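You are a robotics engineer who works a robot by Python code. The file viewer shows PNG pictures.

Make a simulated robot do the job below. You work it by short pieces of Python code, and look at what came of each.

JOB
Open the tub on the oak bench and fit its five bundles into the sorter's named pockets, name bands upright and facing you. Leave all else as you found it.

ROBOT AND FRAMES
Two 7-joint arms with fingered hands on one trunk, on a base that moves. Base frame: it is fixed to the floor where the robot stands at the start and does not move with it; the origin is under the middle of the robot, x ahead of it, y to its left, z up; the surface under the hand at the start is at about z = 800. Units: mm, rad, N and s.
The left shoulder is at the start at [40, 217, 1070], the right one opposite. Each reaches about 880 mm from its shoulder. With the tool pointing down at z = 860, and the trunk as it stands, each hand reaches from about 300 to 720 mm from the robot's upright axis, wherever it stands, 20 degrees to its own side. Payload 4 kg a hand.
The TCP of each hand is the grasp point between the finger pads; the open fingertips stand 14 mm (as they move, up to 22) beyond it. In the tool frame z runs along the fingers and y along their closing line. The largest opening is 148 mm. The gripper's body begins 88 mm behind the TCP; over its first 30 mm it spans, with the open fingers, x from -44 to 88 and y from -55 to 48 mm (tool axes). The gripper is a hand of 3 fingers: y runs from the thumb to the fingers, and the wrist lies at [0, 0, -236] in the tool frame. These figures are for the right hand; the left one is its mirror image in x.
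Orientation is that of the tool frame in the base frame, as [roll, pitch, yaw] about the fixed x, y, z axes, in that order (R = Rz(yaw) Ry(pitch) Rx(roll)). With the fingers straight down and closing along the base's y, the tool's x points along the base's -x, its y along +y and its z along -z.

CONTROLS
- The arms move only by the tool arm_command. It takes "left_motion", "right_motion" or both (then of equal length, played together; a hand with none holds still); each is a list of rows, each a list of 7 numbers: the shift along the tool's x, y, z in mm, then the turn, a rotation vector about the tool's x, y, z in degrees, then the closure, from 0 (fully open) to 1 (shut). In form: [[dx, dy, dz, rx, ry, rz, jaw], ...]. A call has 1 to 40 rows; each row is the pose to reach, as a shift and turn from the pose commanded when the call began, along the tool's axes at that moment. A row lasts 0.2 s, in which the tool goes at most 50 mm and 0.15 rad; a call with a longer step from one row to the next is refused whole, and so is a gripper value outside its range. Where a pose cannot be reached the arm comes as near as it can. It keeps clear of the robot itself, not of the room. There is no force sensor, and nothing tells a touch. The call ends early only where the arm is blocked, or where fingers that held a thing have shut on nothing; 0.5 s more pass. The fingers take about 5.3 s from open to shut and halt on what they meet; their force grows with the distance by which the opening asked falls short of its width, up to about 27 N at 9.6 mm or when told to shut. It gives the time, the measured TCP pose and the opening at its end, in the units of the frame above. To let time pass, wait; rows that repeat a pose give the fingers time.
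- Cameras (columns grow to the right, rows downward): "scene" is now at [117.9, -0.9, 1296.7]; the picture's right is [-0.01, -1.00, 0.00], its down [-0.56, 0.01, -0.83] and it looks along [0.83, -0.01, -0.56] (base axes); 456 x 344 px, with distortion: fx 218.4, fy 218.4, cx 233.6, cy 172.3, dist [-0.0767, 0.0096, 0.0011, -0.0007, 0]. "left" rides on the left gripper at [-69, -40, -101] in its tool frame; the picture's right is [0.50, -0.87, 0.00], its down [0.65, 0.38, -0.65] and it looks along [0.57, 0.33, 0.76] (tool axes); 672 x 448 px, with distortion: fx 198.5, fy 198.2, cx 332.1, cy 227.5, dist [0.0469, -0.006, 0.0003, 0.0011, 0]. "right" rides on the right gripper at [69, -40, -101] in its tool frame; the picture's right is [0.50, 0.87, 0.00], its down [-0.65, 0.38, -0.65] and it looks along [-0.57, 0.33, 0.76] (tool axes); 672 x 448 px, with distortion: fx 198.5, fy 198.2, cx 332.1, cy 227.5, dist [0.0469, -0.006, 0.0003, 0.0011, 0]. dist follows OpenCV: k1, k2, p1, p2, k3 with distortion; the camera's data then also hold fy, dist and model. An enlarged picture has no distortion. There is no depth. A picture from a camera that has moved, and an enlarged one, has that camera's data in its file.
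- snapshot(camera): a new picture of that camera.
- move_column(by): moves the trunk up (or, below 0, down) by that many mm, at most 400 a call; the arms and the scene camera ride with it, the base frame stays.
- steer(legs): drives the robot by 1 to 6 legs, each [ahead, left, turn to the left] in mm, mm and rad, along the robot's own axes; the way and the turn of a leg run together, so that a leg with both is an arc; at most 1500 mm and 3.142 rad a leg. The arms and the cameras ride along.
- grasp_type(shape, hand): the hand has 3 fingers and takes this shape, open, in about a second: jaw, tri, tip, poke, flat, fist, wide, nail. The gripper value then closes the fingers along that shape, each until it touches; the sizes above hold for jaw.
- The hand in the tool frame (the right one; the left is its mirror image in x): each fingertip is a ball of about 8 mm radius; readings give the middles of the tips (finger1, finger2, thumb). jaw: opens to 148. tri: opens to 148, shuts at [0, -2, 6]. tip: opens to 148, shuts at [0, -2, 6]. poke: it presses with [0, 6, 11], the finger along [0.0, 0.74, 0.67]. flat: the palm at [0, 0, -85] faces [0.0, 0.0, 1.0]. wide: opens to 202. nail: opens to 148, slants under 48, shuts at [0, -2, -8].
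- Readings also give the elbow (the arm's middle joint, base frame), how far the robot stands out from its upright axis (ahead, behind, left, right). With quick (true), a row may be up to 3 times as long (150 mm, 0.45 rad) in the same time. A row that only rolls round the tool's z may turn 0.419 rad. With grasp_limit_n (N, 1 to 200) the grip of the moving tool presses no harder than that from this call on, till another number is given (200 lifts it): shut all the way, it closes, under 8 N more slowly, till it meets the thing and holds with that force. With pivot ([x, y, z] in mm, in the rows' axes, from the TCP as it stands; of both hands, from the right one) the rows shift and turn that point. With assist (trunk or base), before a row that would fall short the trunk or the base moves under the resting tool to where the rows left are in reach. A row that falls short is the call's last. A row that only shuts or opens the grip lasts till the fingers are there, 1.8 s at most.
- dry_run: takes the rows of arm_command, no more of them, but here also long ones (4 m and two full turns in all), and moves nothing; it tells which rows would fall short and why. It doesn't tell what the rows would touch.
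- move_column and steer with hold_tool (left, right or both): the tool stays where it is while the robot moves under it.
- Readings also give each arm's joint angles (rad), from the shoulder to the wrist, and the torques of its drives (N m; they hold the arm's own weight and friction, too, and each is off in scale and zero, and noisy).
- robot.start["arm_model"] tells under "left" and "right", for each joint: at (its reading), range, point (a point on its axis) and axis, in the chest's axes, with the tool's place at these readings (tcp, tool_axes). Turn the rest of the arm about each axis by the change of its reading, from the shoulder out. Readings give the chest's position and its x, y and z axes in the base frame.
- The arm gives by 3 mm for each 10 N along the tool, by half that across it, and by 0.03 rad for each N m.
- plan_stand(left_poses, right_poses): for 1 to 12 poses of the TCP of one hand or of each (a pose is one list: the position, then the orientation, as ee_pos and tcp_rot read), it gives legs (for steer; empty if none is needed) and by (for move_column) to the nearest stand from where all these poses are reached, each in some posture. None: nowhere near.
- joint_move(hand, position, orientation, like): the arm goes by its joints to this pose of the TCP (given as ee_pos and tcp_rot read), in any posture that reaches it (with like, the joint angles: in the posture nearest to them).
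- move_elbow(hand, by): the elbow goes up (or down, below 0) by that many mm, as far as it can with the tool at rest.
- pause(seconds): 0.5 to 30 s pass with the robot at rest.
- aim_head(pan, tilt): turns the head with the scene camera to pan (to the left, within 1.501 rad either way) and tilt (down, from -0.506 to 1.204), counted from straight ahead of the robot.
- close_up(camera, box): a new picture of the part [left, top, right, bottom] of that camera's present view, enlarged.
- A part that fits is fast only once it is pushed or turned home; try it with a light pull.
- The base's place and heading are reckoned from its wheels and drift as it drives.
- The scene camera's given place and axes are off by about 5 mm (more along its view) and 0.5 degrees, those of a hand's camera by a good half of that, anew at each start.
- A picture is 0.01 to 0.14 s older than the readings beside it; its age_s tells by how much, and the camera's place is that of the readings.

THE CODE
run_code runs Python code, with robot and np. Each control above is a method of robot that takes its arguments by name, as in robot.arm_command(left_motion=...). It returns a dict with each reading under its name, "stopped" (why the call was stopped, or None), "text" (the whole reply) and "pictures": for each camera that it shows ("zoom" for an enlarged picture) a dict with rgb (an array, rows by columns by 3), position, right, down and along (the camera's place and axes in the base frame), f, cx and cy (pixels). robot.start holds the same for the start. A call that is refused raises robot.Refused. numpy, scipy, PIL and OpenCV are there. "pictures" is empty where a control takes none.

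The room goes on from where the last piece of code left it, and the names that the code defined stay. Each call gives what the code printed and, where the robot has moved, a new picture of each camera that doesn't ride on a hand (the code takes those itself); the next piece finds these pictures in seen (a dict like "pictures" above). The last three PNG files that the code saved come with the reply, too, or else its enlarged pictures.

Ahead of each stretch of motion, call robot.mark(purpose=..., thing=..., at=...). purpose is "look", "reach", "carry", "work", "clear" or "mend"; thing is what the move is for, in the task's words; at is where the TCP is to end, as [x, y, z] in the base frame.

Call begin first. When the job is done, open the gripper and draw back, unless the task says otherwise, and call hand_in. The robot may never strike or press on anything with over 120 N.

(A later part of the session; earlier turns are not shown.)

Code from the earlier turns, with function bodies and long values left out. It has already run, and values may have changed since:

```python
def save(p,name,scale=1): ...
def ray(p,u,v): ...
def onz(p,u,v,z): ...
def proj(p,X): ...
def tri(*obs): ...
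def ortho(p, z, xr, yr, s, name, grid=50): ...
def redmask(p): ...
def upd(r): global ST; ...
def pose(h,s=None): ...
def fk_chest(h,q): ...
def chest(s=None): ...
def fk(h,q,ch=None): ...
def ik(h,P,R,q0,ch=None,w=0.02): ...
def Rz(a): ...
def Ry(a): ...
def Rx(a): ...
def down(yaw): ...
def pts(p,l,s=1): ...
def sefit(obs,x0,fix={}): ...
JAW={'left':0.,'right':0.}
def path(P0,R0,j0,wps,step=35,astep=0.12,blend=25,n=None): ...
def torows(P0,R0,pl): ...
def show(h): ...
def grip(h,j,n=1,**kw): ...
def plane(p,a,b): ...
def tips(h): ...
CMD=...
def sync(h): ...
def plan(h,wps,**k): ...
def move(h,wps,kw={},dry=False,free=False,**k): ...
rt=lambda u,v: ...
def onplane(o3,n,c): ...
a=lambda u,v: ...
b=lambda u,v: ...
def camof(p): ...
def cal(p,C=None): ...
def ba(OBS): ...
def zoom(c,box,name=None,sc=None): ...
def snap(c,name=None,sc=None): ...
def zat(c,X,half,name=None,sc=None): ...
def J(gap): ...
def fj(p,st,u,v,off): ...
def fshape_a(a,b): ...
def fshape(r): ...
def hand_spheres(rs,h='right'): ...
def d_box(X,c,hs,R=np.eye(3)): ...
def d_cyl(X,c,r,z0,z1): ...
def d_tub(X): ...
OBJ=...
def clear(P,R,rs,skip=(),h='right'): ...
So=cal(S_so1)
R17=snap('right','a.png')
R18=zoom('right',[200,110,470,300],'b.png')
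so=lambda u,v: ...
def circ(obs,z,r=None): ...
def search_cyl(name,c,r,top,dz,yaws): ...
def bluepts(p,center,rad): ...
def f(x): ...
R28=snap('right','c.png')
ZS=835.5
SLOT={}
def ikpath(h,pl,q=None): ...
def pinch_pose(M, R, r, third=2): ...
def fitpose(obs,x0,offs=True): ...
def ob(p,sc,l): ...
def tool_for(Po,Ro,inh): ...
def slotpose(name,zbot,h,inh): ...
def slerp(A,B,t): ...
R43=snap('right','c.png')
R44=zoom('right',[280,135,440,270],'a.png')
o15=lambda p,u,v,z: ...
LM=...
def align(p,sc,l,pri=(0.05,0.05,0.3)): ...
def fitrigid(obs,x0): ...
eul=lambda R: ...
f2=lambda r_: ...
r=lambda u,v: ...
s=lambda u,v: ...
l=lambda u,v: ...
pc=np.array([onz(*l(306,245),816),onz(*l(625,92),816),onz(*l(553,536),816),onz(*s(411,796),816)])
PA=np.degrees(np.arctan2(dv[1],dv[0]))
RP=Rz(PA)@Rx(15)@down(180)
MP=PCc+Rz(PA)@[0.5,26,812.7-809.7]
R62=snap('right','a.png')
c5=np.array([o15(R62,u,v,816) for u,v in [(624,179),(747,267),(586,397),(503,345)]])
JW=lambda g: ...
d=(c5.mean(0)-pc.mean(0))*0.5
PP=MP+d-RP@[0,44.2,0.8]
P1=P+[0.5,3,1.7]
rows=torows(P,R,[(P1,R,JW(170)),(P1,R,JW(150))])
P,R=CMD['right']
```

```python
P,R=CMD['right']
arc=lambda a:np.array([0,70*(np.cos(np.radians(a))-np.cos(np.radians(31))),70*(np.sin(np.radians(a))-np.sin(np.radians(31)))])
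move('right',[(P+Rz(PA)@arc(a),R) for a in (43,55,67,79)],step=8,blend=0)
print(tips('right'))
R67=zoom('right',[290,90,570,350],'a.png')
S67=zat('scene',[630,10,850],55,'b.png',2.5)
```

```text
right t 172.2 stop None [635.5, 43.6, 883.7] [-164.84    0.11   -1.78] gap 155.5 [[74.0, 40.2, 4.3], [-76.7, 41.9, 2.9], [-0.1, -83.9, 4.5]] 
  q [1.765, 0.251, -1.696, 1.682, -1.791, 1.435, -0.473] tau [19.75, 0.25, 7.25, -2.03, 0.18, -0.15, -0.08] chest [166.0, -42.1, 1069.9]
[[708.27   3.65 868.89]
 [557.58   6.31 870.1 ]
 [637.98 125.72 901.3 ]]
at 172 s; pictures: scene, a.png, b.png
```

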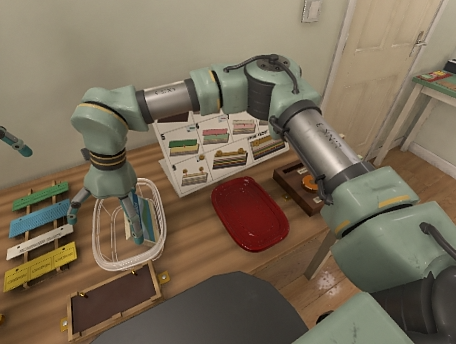

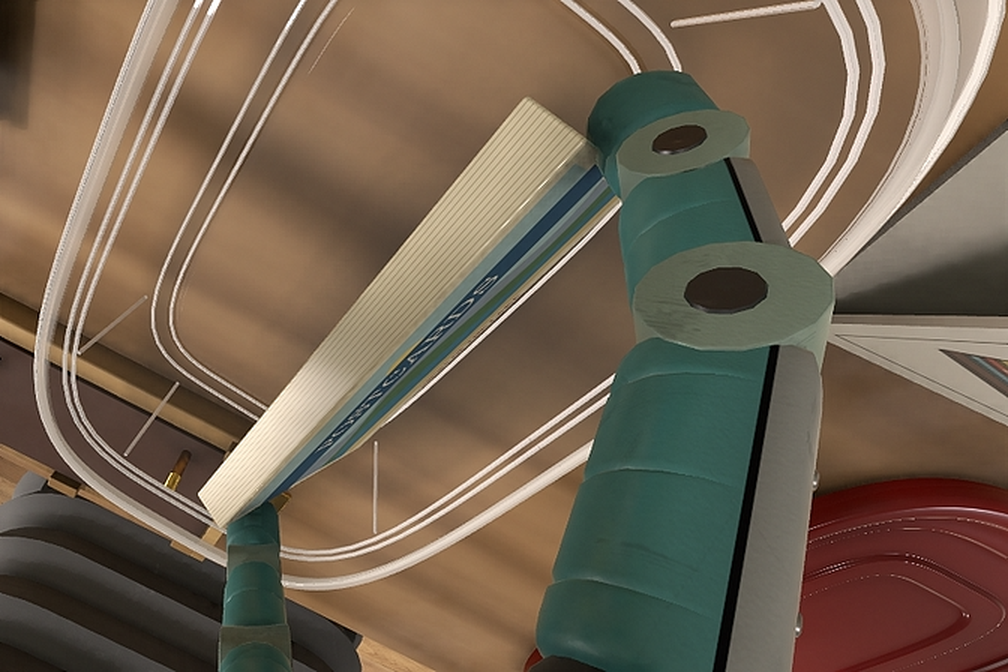

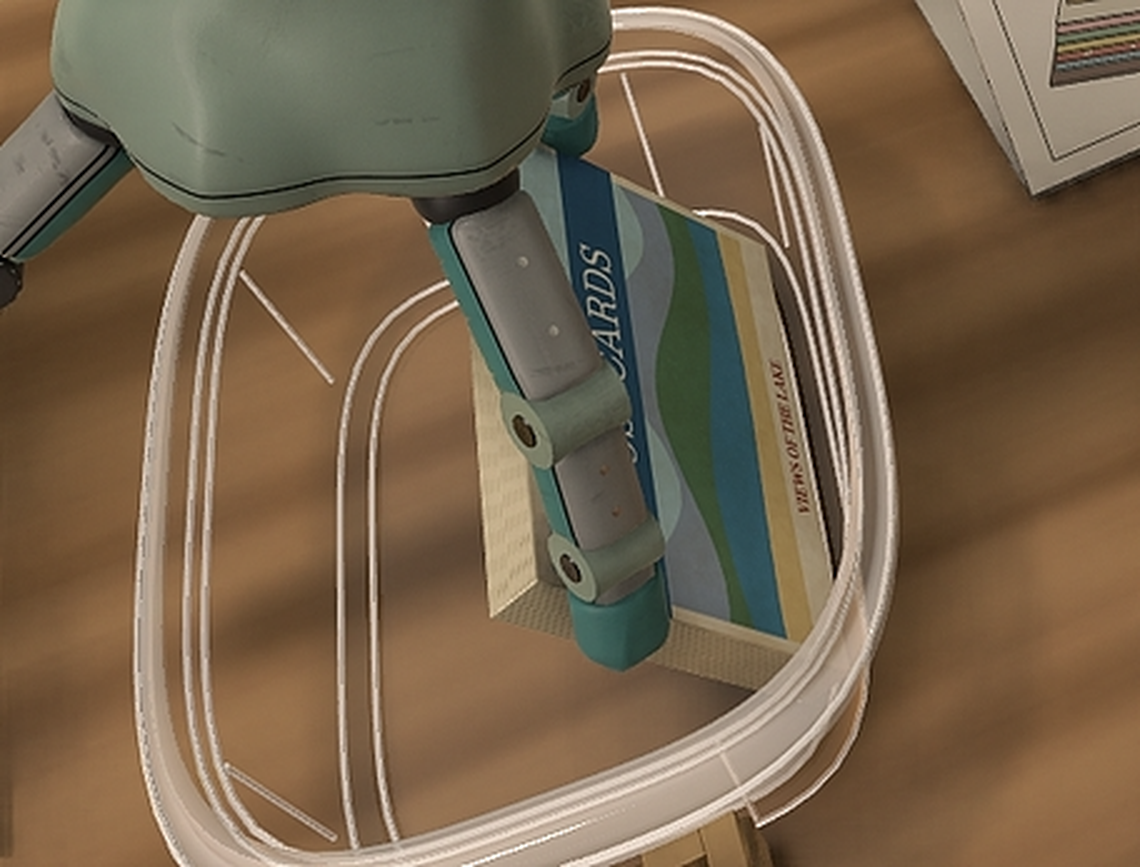

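```python
P,R=CMD['right']
move('right',[(P+[0,6,20],R),(P+[-5,6,90],R)],step=14,blend=5)
print(tips('right'))
R68=zoom('right',[290,90,570,350],'a.png')
S68=zat('scene',[630,0,935],50,'b.png',2.5)
L68=zat('left',[630,0,935],110,'c.png')
```

```text
right t 174.5 stop None [631.0, 48.4, 974.4] [-164.95    0.11   -1.78] gap 155.5 [[74.0, 40.2, 4.3], [-76.7, 41.9, 2.9], [-0.1, -83.9, 4.5]] 
  q [1.918, 0.23, -1.627, 1.609, -1.676, 1.574, -0.564] tau [20.51, 0.01, 7.25, -2.71, 0.13, -0.08, -0.05] chest [165.9, -42.0, 1069.9]
[[703.77   8.42 959.66]
 [553.08  11.09 960.88]
 [633.48 130.55 991.83]]
at 174 s; pictures: scene, a.png, b.png, c.png
```

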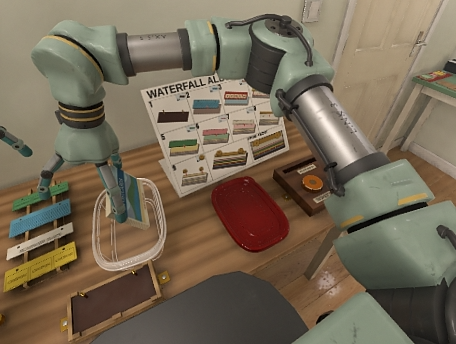

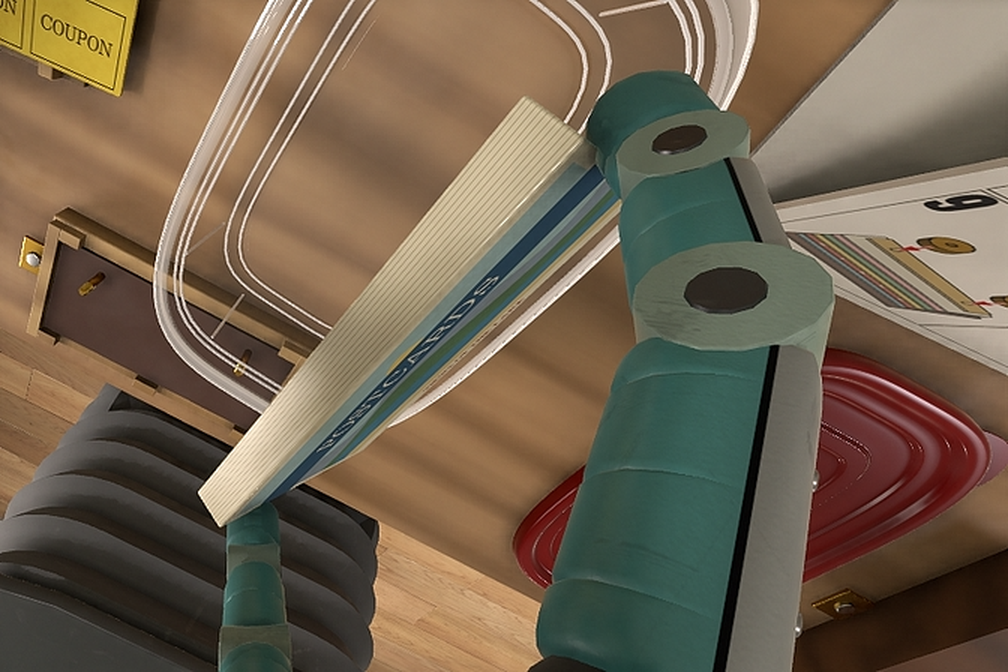

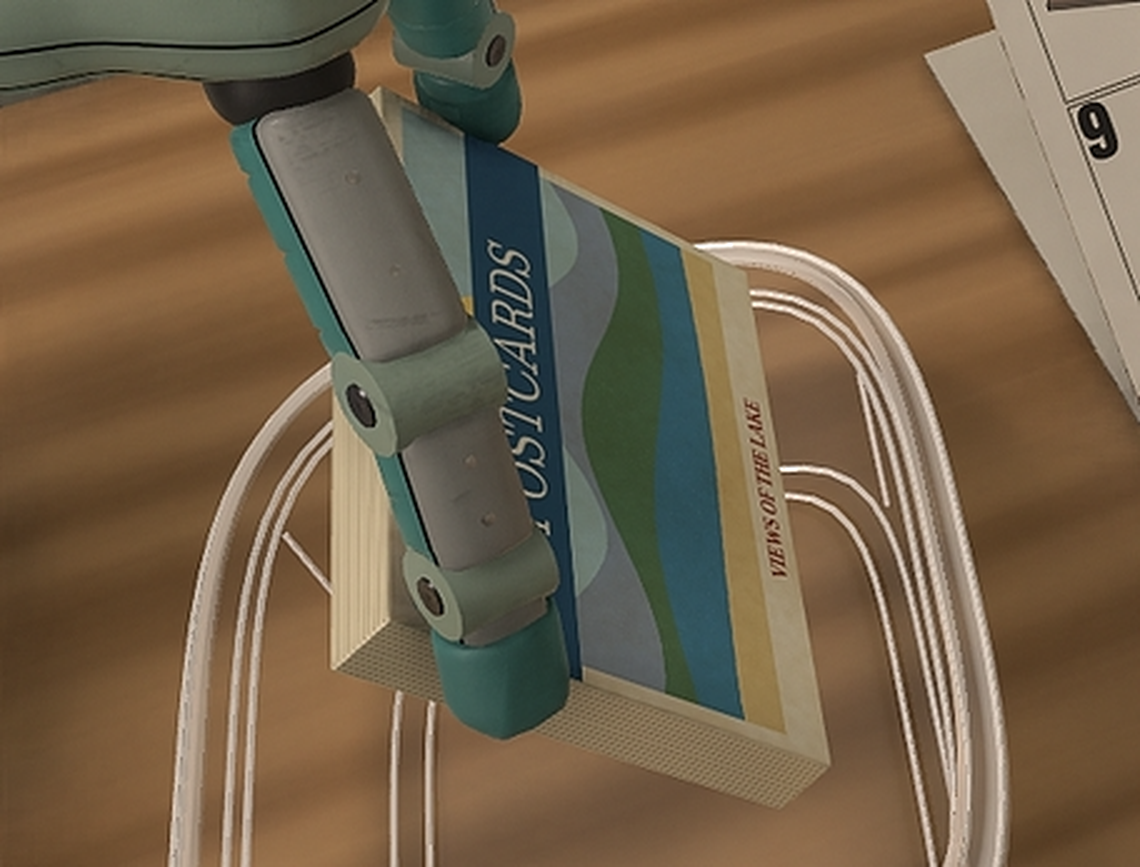

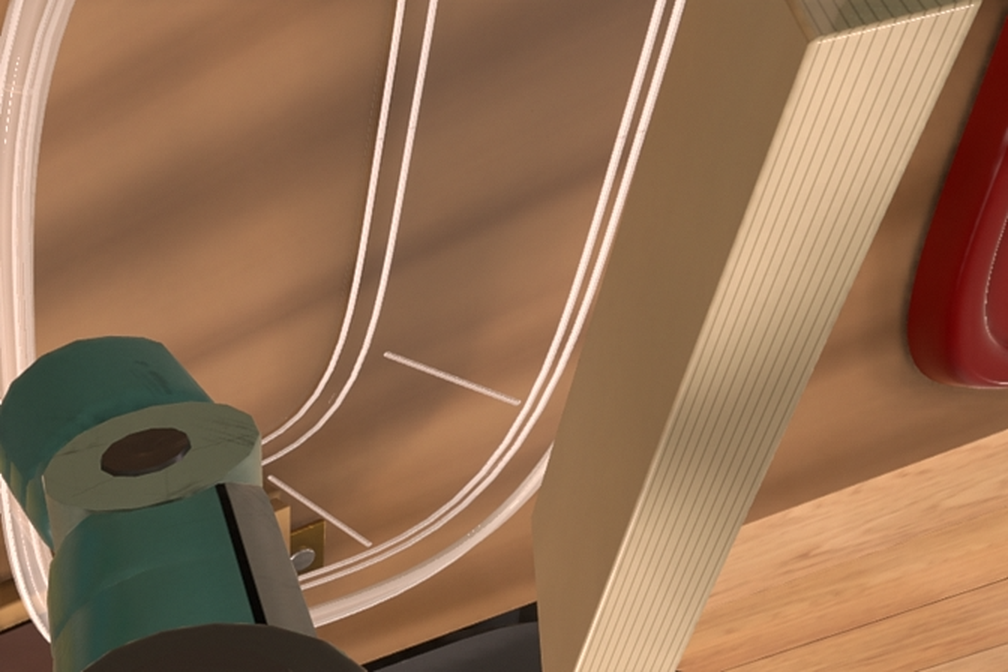

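```python
w,hh,t=69.6,88,6.1
TLf,TRf,BLf,BRf,TLb,TRb,BLb,BRb=[(-t,w,0),(-t,-w,0),(-t,w,-hh),(-t,-w,-hh),(t,w,0),(t,-w,0),(t,w,-hh),(t,-w,-hh)]
obs=ob(R68,1.5,[(526,95,TRb),(582,135,TRf),(197,493,TLb),(220,527,TLf)])\
 +ob(S68,2.5,[(331,670,TLb),(390,618,TLf),(830,765,BLf),(781,810,BLb),(748,270,BRf),(380,86,TRf)])\
 +ob(L68,1.5,[(812,41,TRb),(978,2,TRf),(532,517,BLb)])
Po,Ro=fitpose(obs,([628,22,975],Rx(55)@np.array([[0,-1,0],[0,0,1],[-1,0,0.]])));print(Po,Ro)
sync('right');P,R=CMD['right'];INH=(R.T@(Po-P),R.T@Ro);print(INH,(tips('right')-Po)@Ro)
print([o15(R28,u,v,ZS-1) for u,v in [(437,471),(455,468)]],[o15(R43,u,v,ZS-1) for u,v in [(413,404),(428,409),(472,310),(488,318)]])
SLOT['post']=np.array([641.7,-483.2,834])
OBJ.pop('post')
shn=Rz(7.6)@np.array([-0.883,0,0.469]);shu=Rz(7.6)@np.array([0.469,0,0.883])
OBJ['sheet']=lambda X:d_box(X,np.array([725,-315,800])+shu*152,[2,214,152],np.array([shn,np.cross(shu,shn),shu]).T)
for zb in (850,806):
    Pf,Rf=slotpose('post',zb,hh,INH);print(Pf,Rf[:,2],clear(Pf,Rf,[87,87,84]),clear(Pf,Rf,[98]*3),'palm',Pf+Rf@[0,48,-90],'cam',Pf+Rf@[69,-40,-101],'wrist',Pf+Rf@[0,0,-236])
Pf,Rf=slotpose('post',850,hh,INH);Pe,_=slotpose('post',807,hh,INH)
W=[([600,-110,990],slerp(R,Rf,0.3)),([635,-380,1010],slerp(R,Rf,0.85)),(Pf+[-3,8,35],Rf),(Pf,Rf)]
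pl=move('right',W+[(Pe,Rf)],dry=True,step=30);print(ikpath('right',pl))
cor=np.array([[0,y,-hh] for y in np.linspace(-w,w,9)]+[[0,-w,z] for z in (0,-30,-60)])
for p,r_,j in pl:
    X=p+r_@INH[0]+cor@(r_@INH[1]).T
    print(p,min(clear(p,r_,[87]*3).items(),key=lambda x:x[1]),min([(round(float(f(X).min()),1),k) for k,f in OBJ.items()]),(r_@INH[1])[:,2])
```

```text
rms 0.5713246021020518 offs [-3.39  0.53  1.81  0.59  2.22 -2.51] [0.4  0.32 0.23 0.98 0.79 0.51 0.49 0.75 0.73 0.25 0.41 0.66 0.36]
[629.72  25.7  972.64] [[ 0.02 -1.    0.01]
 [ 0.83  0.02  0.56]
 [-0.56 -0.01  0.83]]
(array([-0.57, 22.41, -4.2 ]), array([[-0.  , -1.  , -0.01],
       [-0.66,  0.01, -0.75],
       [ 0.75,  0.01, -0.66]])) [[ -5.45 -74.31 -19.93]
 [ -7.29  76.38 -18.4 ]
 [ 76.42  -1.57  74.4 ]]
[array([ 644.07, -413.07,  834.5 ]), array([ 629.1, -413.6,  834.5])] [array([ 644.29, -410.06,  834.5 ]), array([ 627.76, -413.57,  834.5 ]), array([ 655.62, -553.11,  834.5 ]), array([ 641.13, -554.74,  834.5 ])]
[ 659.6  -482.67  952.12] [ 0.75  0.06 -0.66] {'tub': 106.6, 'sorter': 73.1, 'tick': 81.8, 'milk': 78.4, 'cards': 30.4, 'stamps': 90.8, 'coupon': 561.4, 'sheet': 114.7} {'tub': 107.2, 'sorter': 73.7, 'tick': 80.8, 'milk': 74.8, 'cards': 24.5, 'stamps': 80.0, 'coupon': 552.1, 'sheet': 120.6} palm [ 560.49 -490.03  975.09] cam [ 614.88 -556.25 1047.78] wrist [ 482.32 -497.26 1107.21]
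[ 659.6  -482.67  908.12] [ 0.75  0.06 -0.66] {'tub': 62.6, 'sorter': 29.1, 'tick': 50.0, 'milk': 46.6, 'cards': 23.7, 'stamps': 70.8, 'coupon': 555.5, 'sheet': 94.1} {'tub': 63.2, 'sorter': 29.7, 'tick': 49.5, 'milk': 43.4, 'cards': 15.6, 'stamps': 61.3, 'coupon': 546.1, 'sheet': 100.0} palm [ 560.49 -490.03  931.09] cam [ 614.88 -556.25 1003.78] wrist [ 482.32 -497.26 1063.21]
23 every row is in reach
right fingertips at the last pose, as now bent (base frame): [[642.0, -559.0, 874.0], [630.0, -408.0, 875.0], [718.0, -480.0, 969.0]]
(array([ 1.83,  1.68, -1.83,  2.18, -2.35,  1.  ,  0.42]), array([0.  , 0.  , 0.16]), array([ 232.55, -621.68, 1060.56]))
[628.81  37.19 975.5 ] ('tub', 86.3) (31.7, 'tub') [0.02 0.55 0.84]
[624.42  14.77 977.71] ('tub', 84.1) (28.3, 'tub') [0.03 0.53 0.85]
[618.93 -13.25 980.47] ('sheet', 81.8) (32.4, 'tub') [0.05 0.51 0.86]
[613.45 -41.28 983.23] ('tub', 84.4) (45.3, 'tub') [0.07 0.48 0.88]
[607.97 -69.3  985.99] ('tub', 89.8) (61.5, 'tub') [0.08 0.45 0.89]
[602.79 -97.34 988.73] ('tub', 98.5) (79.0, 'tub') [0.1  0.42 0.9 ]
[ 602.22 -125.55  991.14] ('tub', 109.0) (95.2, 'tub') [0.11 0.39 0.91]
[ 605.69 -153.92  993.25] ('tub', 121.1) (94.9, 'tub') [0.11 0.36 0.93]
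[ 609.37 -182.29  995.35] ('tub', 135.4) (94.8, 'tub') [0.12 0.32 0.94]
[ 613.05 -210.67  997.46] ('sheet', 139.5) (95.1, 'tub') [0.12 0.28 0.95]
[ 616.73 -239.04  999.56] ('sheet', 139.6) (95.7, 'tub') [0.12 0.25 0.96]
[ 620.41 -267.41 1001.66] ('sheet', 140.2) (87.9, 'sorter') [0.11 0.21 0.97]
[ 624.08 -295.79 1003.76] ('sorter', 138.7) (79.5, 'sorter') [0.1  0.18 0.98]
[ 627.76 -324.16 1005.86] ('sorter', 137.9) (76.9, 'sorter') [0.09 0.14 0.99]
[ 631.45 -352.54 1007.95] ('tick', 133.0) (75.1, 'sorter') [0.07 0.11 0.99]
[ 635.6  -380.69 1008.41] ('tick', 130.1) (72.7, 'sorter') [0.06 0.08 1.  ]
[ 641.41 -408.1  1003.2 ] ('cards', 120.6) (66.0, 'sorter') [0.04 0.05 1.  ]
[ 647.62 -435.32  996.63] ('cards', 95.3) (58.6, 'sorter') [0.03 0.03 1.  ]
[ 653.7  -461.81  989.3 ] ('cards', 71.2) (51.2, 'sorter') [0.01 0.01 1.  ]
[ 657.82 -477.7   971.2 ] ('cards', 47.0) (33.6, 'sorter') [0. 0. 1.]
[ 659.45 -482.26  943.5 ] ('cards', 26.7) (5.9, 'sorter') [0. 0. 1.]
[ 659.6  -482.67  920.6 ] ('cards', 23.7) (-17.0, 'sorter') [-0.  0.  1.]
[ 659.6  -482.67  909.12] ('cards', 23.7) (-7.1, 'sorter') [-0.  0.  1.]
at 174 s; pictures: scene
```

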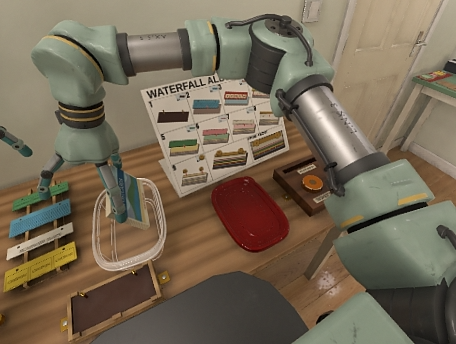

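```python
T=tips('right')
a1=zat('right',T[1],28,'a.png')
a2=zat('scene',T[1],16,'b.png')
a3=zat('right',T[0],45,'c.png')
```

```text
at 174 s; pictures: a.png, b.png, c.png
```

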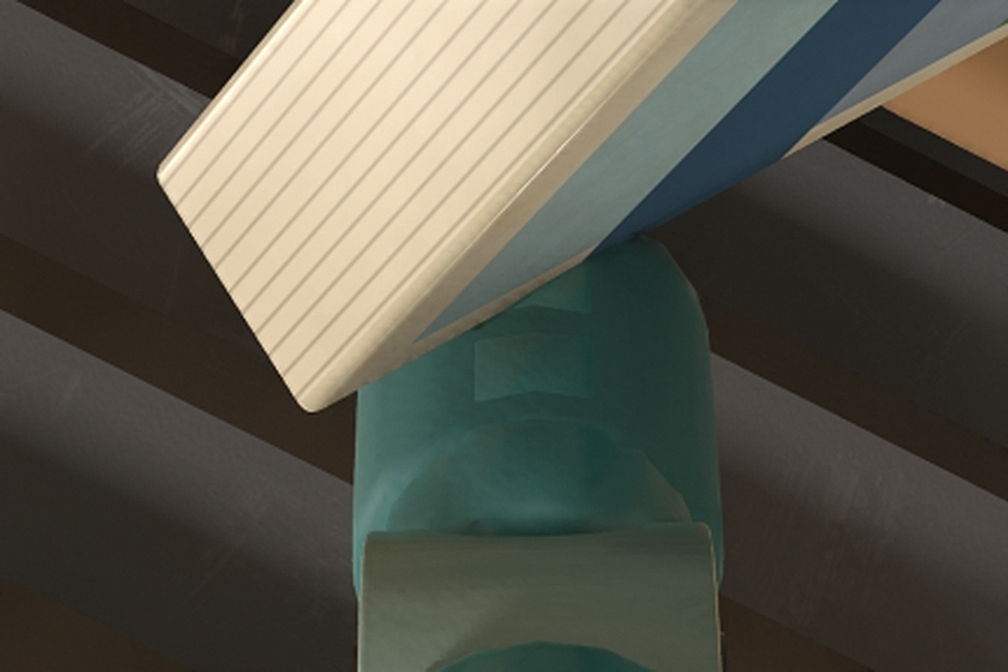

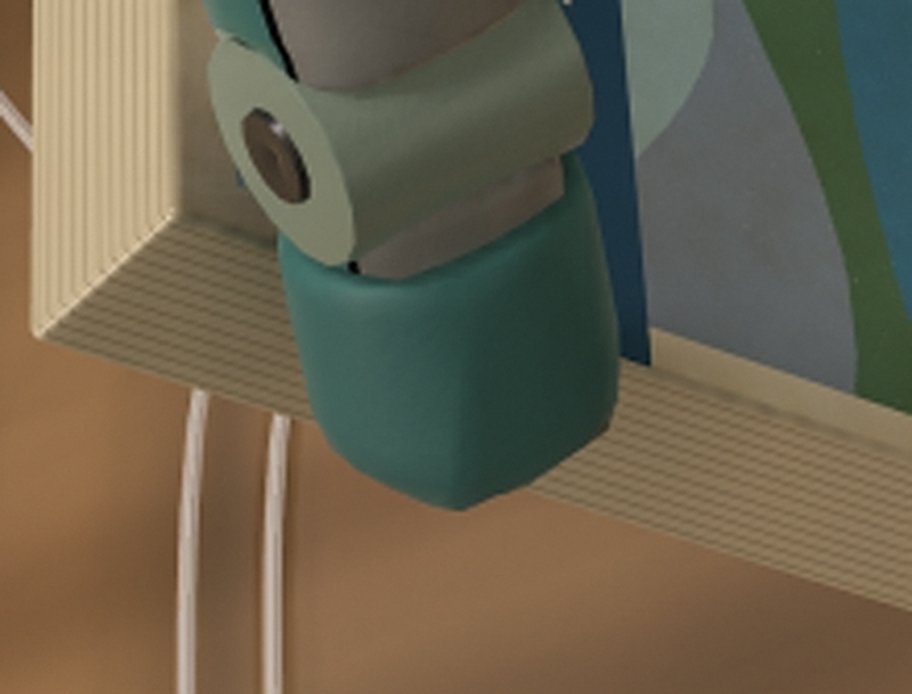

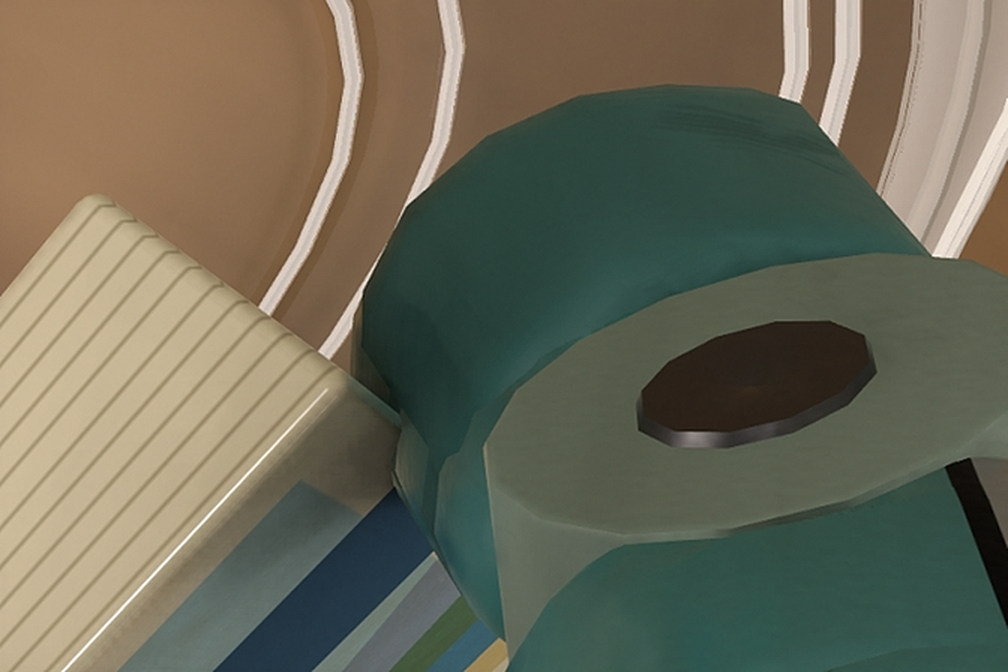

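```python
move('right',W,free=True,step=25)
R69=snap('right','c.png')
R70=zoom('right',[290,90,570,350],'a.png')
S70=zat('scene',[642,-483,885],52,'b.png',2.5)
```

```text
right t 180.8 stop None [660.7, -483.1, 949.4] [-131.09    0.8   -85.94] gap 155.5 [[74.0, 40.2, 4.3], [-76.7, 41.9, 2.9], [-0.1, -83.9, 4.5]] 
  q [1.909, 1.679, -1.74, 2.183, -2.272, 1.157, 0.309] tau [5.65, -6.31, 7.46, -0.4, -0.32, -0.61, -0.03] chest [164.2, -44.7, 1069.1]
at 181 s; pictures: scene, c.png, a.png, b.png
```

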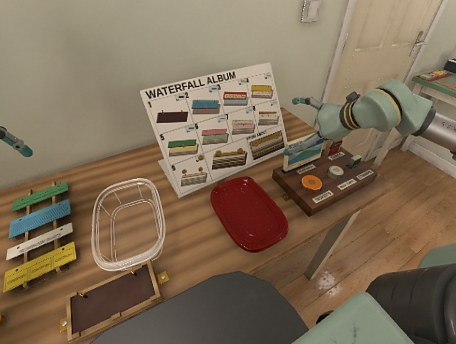

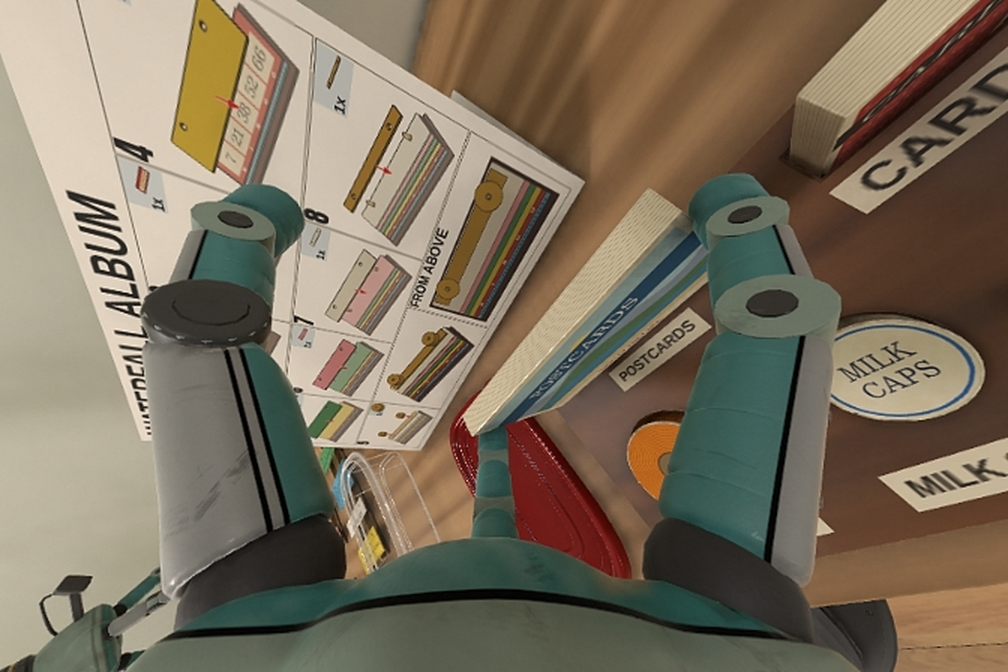

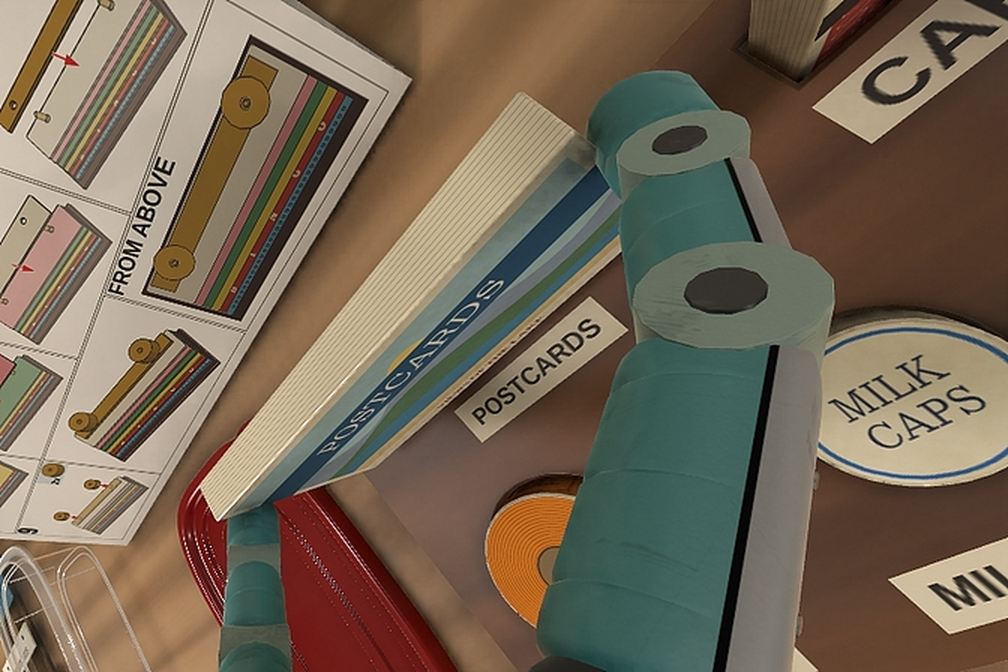

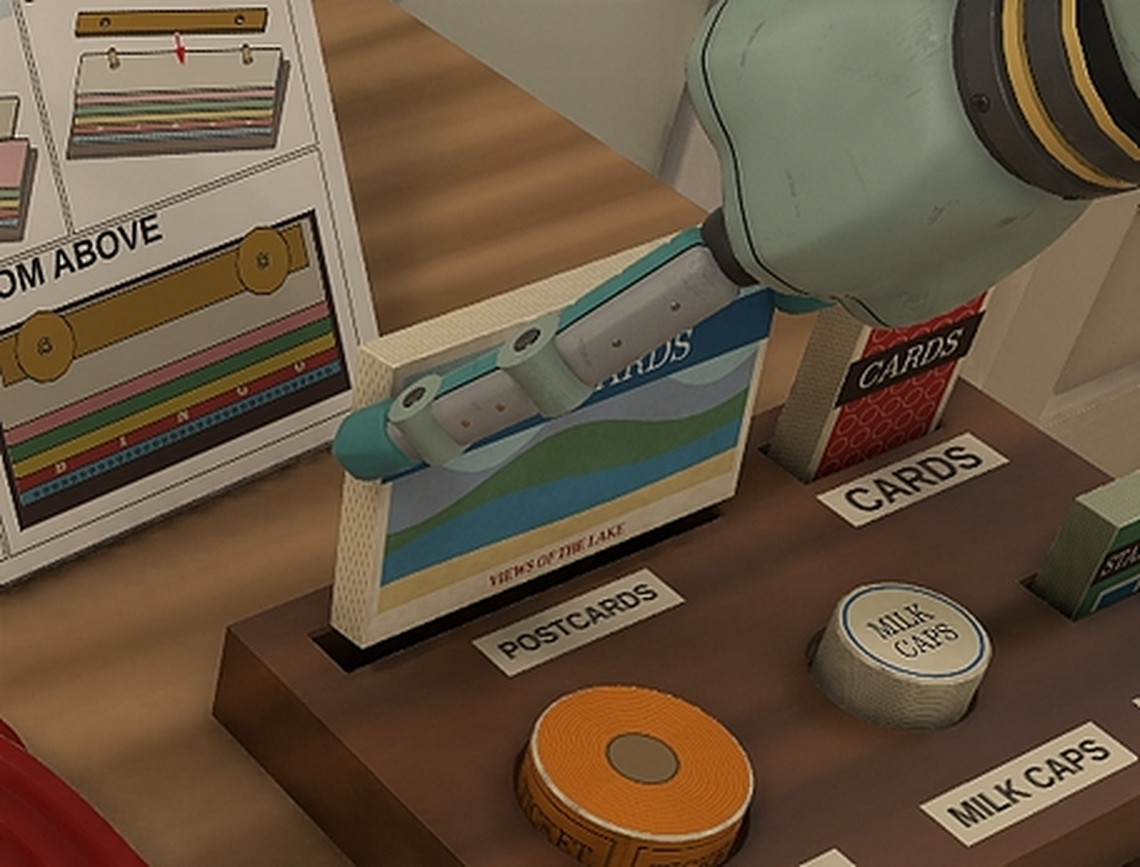

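```python
Soa=align(So,2,[(480,182,'cTL'),(503,199,'cBL'),(612,138,'cBR'),(588,123,'cTR'),(676,293,'mTR'),(707,310,'mBR'),(702,274,'sTL'),(733,291,'sBL')])
o2=lambda p,u,v,z:onz(p,(u+.5)/2-.5,(v+.5)/2-.5,z)
lab=np.array([o2(Soa,u,v,835.7) for u,v in [(234,323),(262,342),(389,267),(362,251)]]);print(lab)
print('slot outer',np.array([o2(Soa,u,v,ZS) for u,v in [(107,341),(138,364),(414,211),(382,190)]]))
R44a=align(R44,1.5,[(629,58,'cTR'),(694,103,'cBR'),(343,250,'csBL'),(599,49,'csFR'),(771,533,'mTR'),(818,557,'mBR'),(823,490,'sTL'),(871,519,'sBL')])
print(np.array([o15(R44a,u,v,835.7) for u,v in [(200,636),(246,657),(301,503)]]))
print('R17',np.array([o15(R17,u,v,835.7) for u,v in [(374,102),(334,103)]]+[o15(R18,227,223,835.7)]),np.array([o15(R17,u,v,ZS-1.5) for u,v in [(226,2),(345,262),(279,2),(370,255)]]))
S71=zat('scene',[637,-420,850],16,'a.png',2.5)
S72=zat('scene',[640,-545,850],16,'b.png',2.5)
R71=zoom('right',[300,195,480,305],'c.png')
```

```text
shift [-2.61 -0.91 -1.32] [1.17, 1.89, 0.06, 2.35, 0.6, 0.7, 0.19, 1.15]
[[ 622.21 -453.51  835.7 ]
 [ 605.76 -453.5   835.7 ]
 [ 611.04 -520.31  835.7 ]
 [ 626.56 -520.08  835.7 ]]
slot outer [[ 645.09 -412.58  835.5 ]
 [ 625.82 -412.43  835.5 ]
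 [ 634.6  -554.66  835.5 ]
 [ 655.28 -555.88  835.5 ]]
shift [-0.68 -0.69  0.66] [0.18, 0.06, 0.4, 0.4, 0.31, 0.45, 0.31, 0.38]
[[ 621.59 -450.91  835.7 ]
 [ 605.65 -452.04  835.7 ]
 [ 625.88 -517.22  835.7 ]]
R17 [[ 611.67 -519.49  835.7 ]
 [ 627.93 -518.25  835.7 ]
 [ 623.06 -451.63  835.7 ]] [[ 656.89 -542.58  834.  ]
 [ 647.06 -448.05  834.  ]
 [ 638.34 -543.56  834.  ]
 [ 631.5  -453.46  834.  ]]
at 181 s; pictures: a.png, b.png, c.png
```

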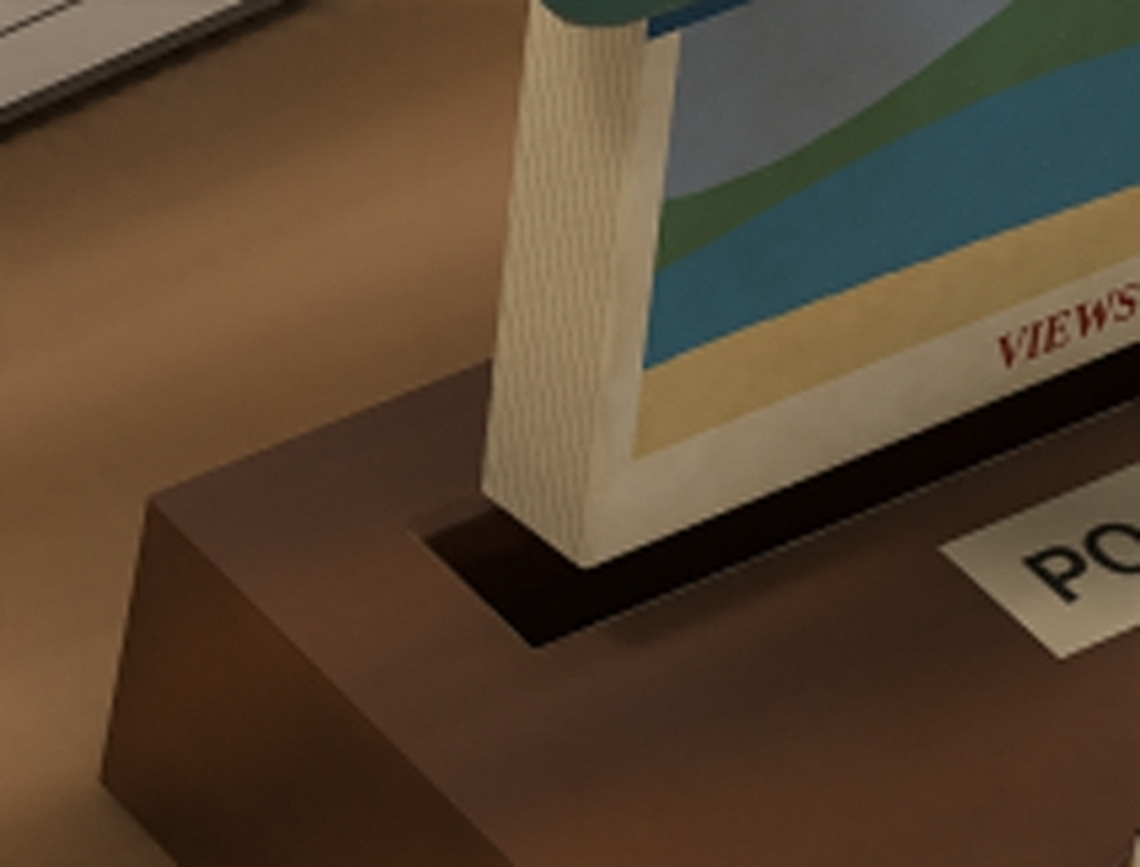

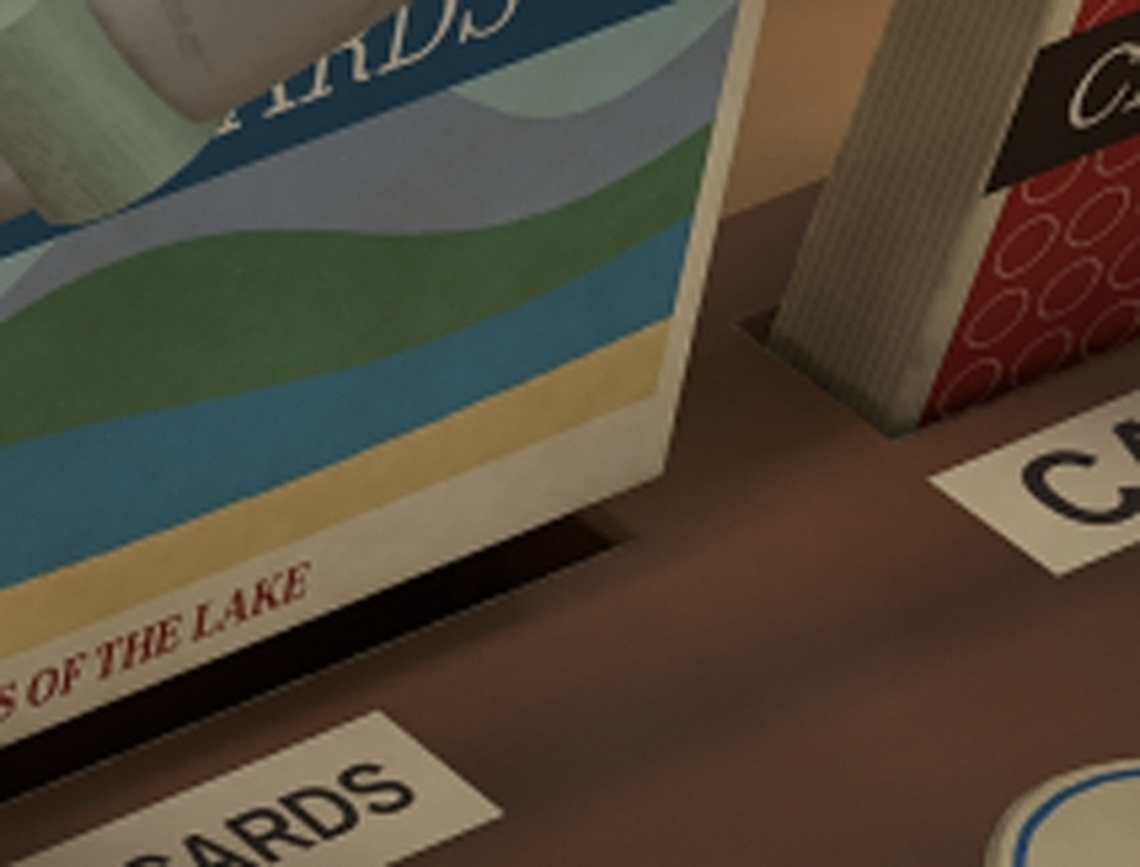

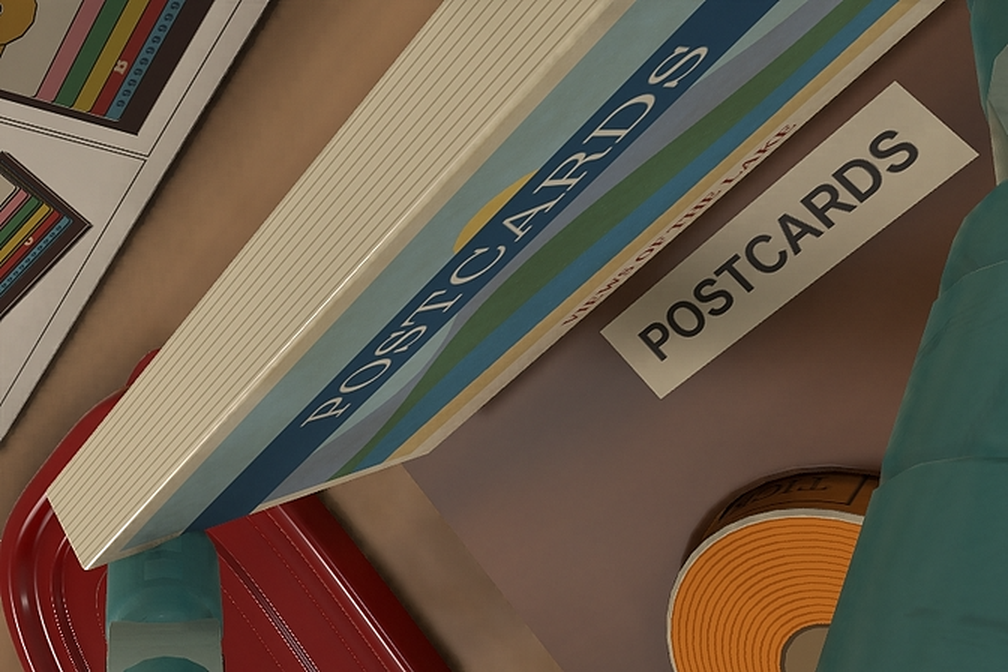

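```python
LM.update(pTL=np.array([621.55,-450.95,835.7]),pBL=np.array([605.55,-452.1,835.7]),pTR=np.array([626.2,-517.1,835.7]),pBR=np.array([610.2,-518.25,835.7]))
Ra=align(R71,1.5,[(600,329,'pTL'),(661,399,'pBL'),(896,81,'pTR'),(979,155,'pBR')],pri=(.03,.03,.1))
Rb_=align(R70,1.5,[(454,410,'pTL'),(483,443,'pBL'),(589,296,'pTR'),(628,330,'pBR'),(812,107,'cTL'),(872,143,'cBL')],pri=(.03,.03,.1))
Sa=align(S71,2.5,[(937,547,'pTL'),(1061,660,'pBL')]);Sb=align(S72,2.5,[(378,709,'pTR'),(505,814,'pBR'),(927,479,'cTL'),(1058,577,'cBL')])
Sc=dict(S70);Sc['position']=(Sa['position']+Sb['position'])/2
o25=lambda p,u,v,z:onz(p,(u+.5)/2.5-.5,(v+.5)/2.5-.5,z)
sl=np.array([o25(Sa,405,522,ZS),o25(Sa,536,650,ZS),o25(Sb,638,537,ZS)]);print(sl,(sl[0]+sl[2])/2,np.degrees(np.arctan2(*(sl[2]-sl[1])[[1,0]]))+90,np.linalg.norm(sl[2]-sl[1]),np.linalg.norm(sl[0]-sl[1]))
obs=ob(Rb_,1.5,[(522,90,TRb),(580,130,TRf)])+ob(Ra,1.5,[(46,496,TLb),(85,571,TLf),(431,452,BLf)])\
 +ob(Sa,2.5,[(479,491,BLb),(585,572,BLf)])+ob(Sb,2.5,[(665,473,BRf)])+ob(Sc,2.5,[(358,344,TLb),(389,367,TLf)])
Po,Ro=fitrigid(obs,([642,-483,935],Rz(4)));print(Po,eul(Ro),'foot',Po+Ro@[0,0,-hh],SLOT['post'])
print('BLf',tri(obs[4][:3],obs[6][:3]),'TLf',tri(obs[3][:3],obs[9][:3]))
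```

```text
shift [-1.92  0.88  1.66] [0.32, 0.21, 0.05, 0.1]
shift [-1.98  0.33  3.07] [0.47, 0.58, 0.35, 0.19, 0.15, 0.3]
shift [-1.7   1.38 -0.1 ] [0.11, 0.1]
shift [-2.54  1.45  1.01] [0.54, 0.43, 0.49, 0.56]
[[ 644.06 -410.39  835.5 ]
 [ 625.54 -411.61  835.5 ]
 [ 636.16 -556.2   835.5 ]] [ 640.11 -483.3   835.5 ] 4.200450715154801 144.98064063794706 18.560005324781713
res [1.66 1.6  0.88 1.09 0.68 1.48 1.04 0.76 0.69 0.82]
[ 644.8  -480.28  935.43] [0.56 7.9  4.44] foot [ 632.67 -480.36  848.27] [ 641.7 -483.2  834. ]
BLf (array([ 621.14, -411.22,  848.6 ]), [0.1, 0.1]) TLf (array([ 632.78, -410.2 ,  936.94]), [0.2, 0.2])
at 181 s; pictures: none, as the robot has not moved
```

```python
def setdims(w_,h_,t_):
    global w,hh,t,TLf,TRf,BLf,BRf,TLb,TRb,BLb,BRb
    w,hh,t=w_,h_,t_
    TLf,TRf,BLf,BRf,TLb,TRb,BLb,BRb=[(-t,w,0),(-t,-w,0),(-t,w,-hh),(-t,-w,-hh),(t,w,0),(t,-w,0),(t,w,-hh),(t,-w,-hh)]
Rb_['position']=Ra['position']+[0,-0.2,0.3];Ra['position']=Rb_['position']
for dims in ((69.6,88,6.6),(70,89,6.6),(69.5,88.5,6.4)):
    setdims(*dims)
    obs=ob(Rb_,1.5,[(522,90,TRb),(580,130,TRf)])+ob(Ra,1.5,[(46,496,TLb),(85,571,TLf),(431,452,BLf)])\
     +ob(Sa,2.5,[(479,491,BLb),(585,572,BLf)])+ob(Sb,2.5,[(665,473,BRf)])+ob(Sc,2.5,[(358,344,TLb),(389,367,TLf)])
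    Po,Ro=fitrigid(obs,([642,-483,935],Rz(4)));print(Po,eul(Ro),'foot',Po+Ro@[0,0,-hh])
SLOT['post']=np.array([640.2,-483.3,834])
sync('right');P,R=CMD['right'];INH=(R.T@(Po-P),R.T@Ro)
P1,R1_=slotpose('post',840,hh,INH);print(P1-P,eul(R1_@R.T))
move('right',[(P1,R1_)],step=5,astep=0.04)
R73=zoom('right',[290,90,570,350],'c.png')
R74=zoom('right',[300,195,480,305])
S73=zat('scene',[637,-420,850],16,'a.png',2.5)
S74=zat('scene',[640,-545,850],16,'b.png',2.5)
S75=zat('scene',[642,-483,885],52)
```

```text
res [1.12 1.33 1.   0.7  0.62 1.02 0.91 0.51 0.31 0.87]
[ 644.68 -480.13  935.5 ] [0.49 7.71 4.37] foot [ 632.85 -480.28  848.3 ]
res [0.62 0.86 0.52 0.26 0.37 0.65 0.36 0.26 0.16 0.78]
[ 644.55 -480.22  936.01] [0.33 7.4  4.33] foot [ 633.09 -480.58  847.75]
res [1.31 1.49 0.81 0.73 0.43 1.16 0.83 0.64 0.38 0.92]
[ 644.59 -480.1   935.8 ] [0.41 7.64 4.3 ] foot [ 632.8  -480.35  848.09]
[-6.34 -3.26 -5.29] [ 0.16 -7.65 -0.08]
right t 182.5 stop None [653.2, -486.3, 947.4] [-123.36    0.4   -86.12] gap 155.5 [[74.0, 40.2, 4.3], [-76.7, 41.9, 2.9], [-0.1, -83.9, 4.5]] 
  q [1.89, 1.766, -1.803, 2.255, -2.396, 0.967, 0.449] tau [4.49, -5.33, 7.05, -0.22, -0.44, -0.84, 0.02] chest [164.0, -44.7, 1069.1]
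at 183 s; pictures: scene, c.png, a.png, b.png
```

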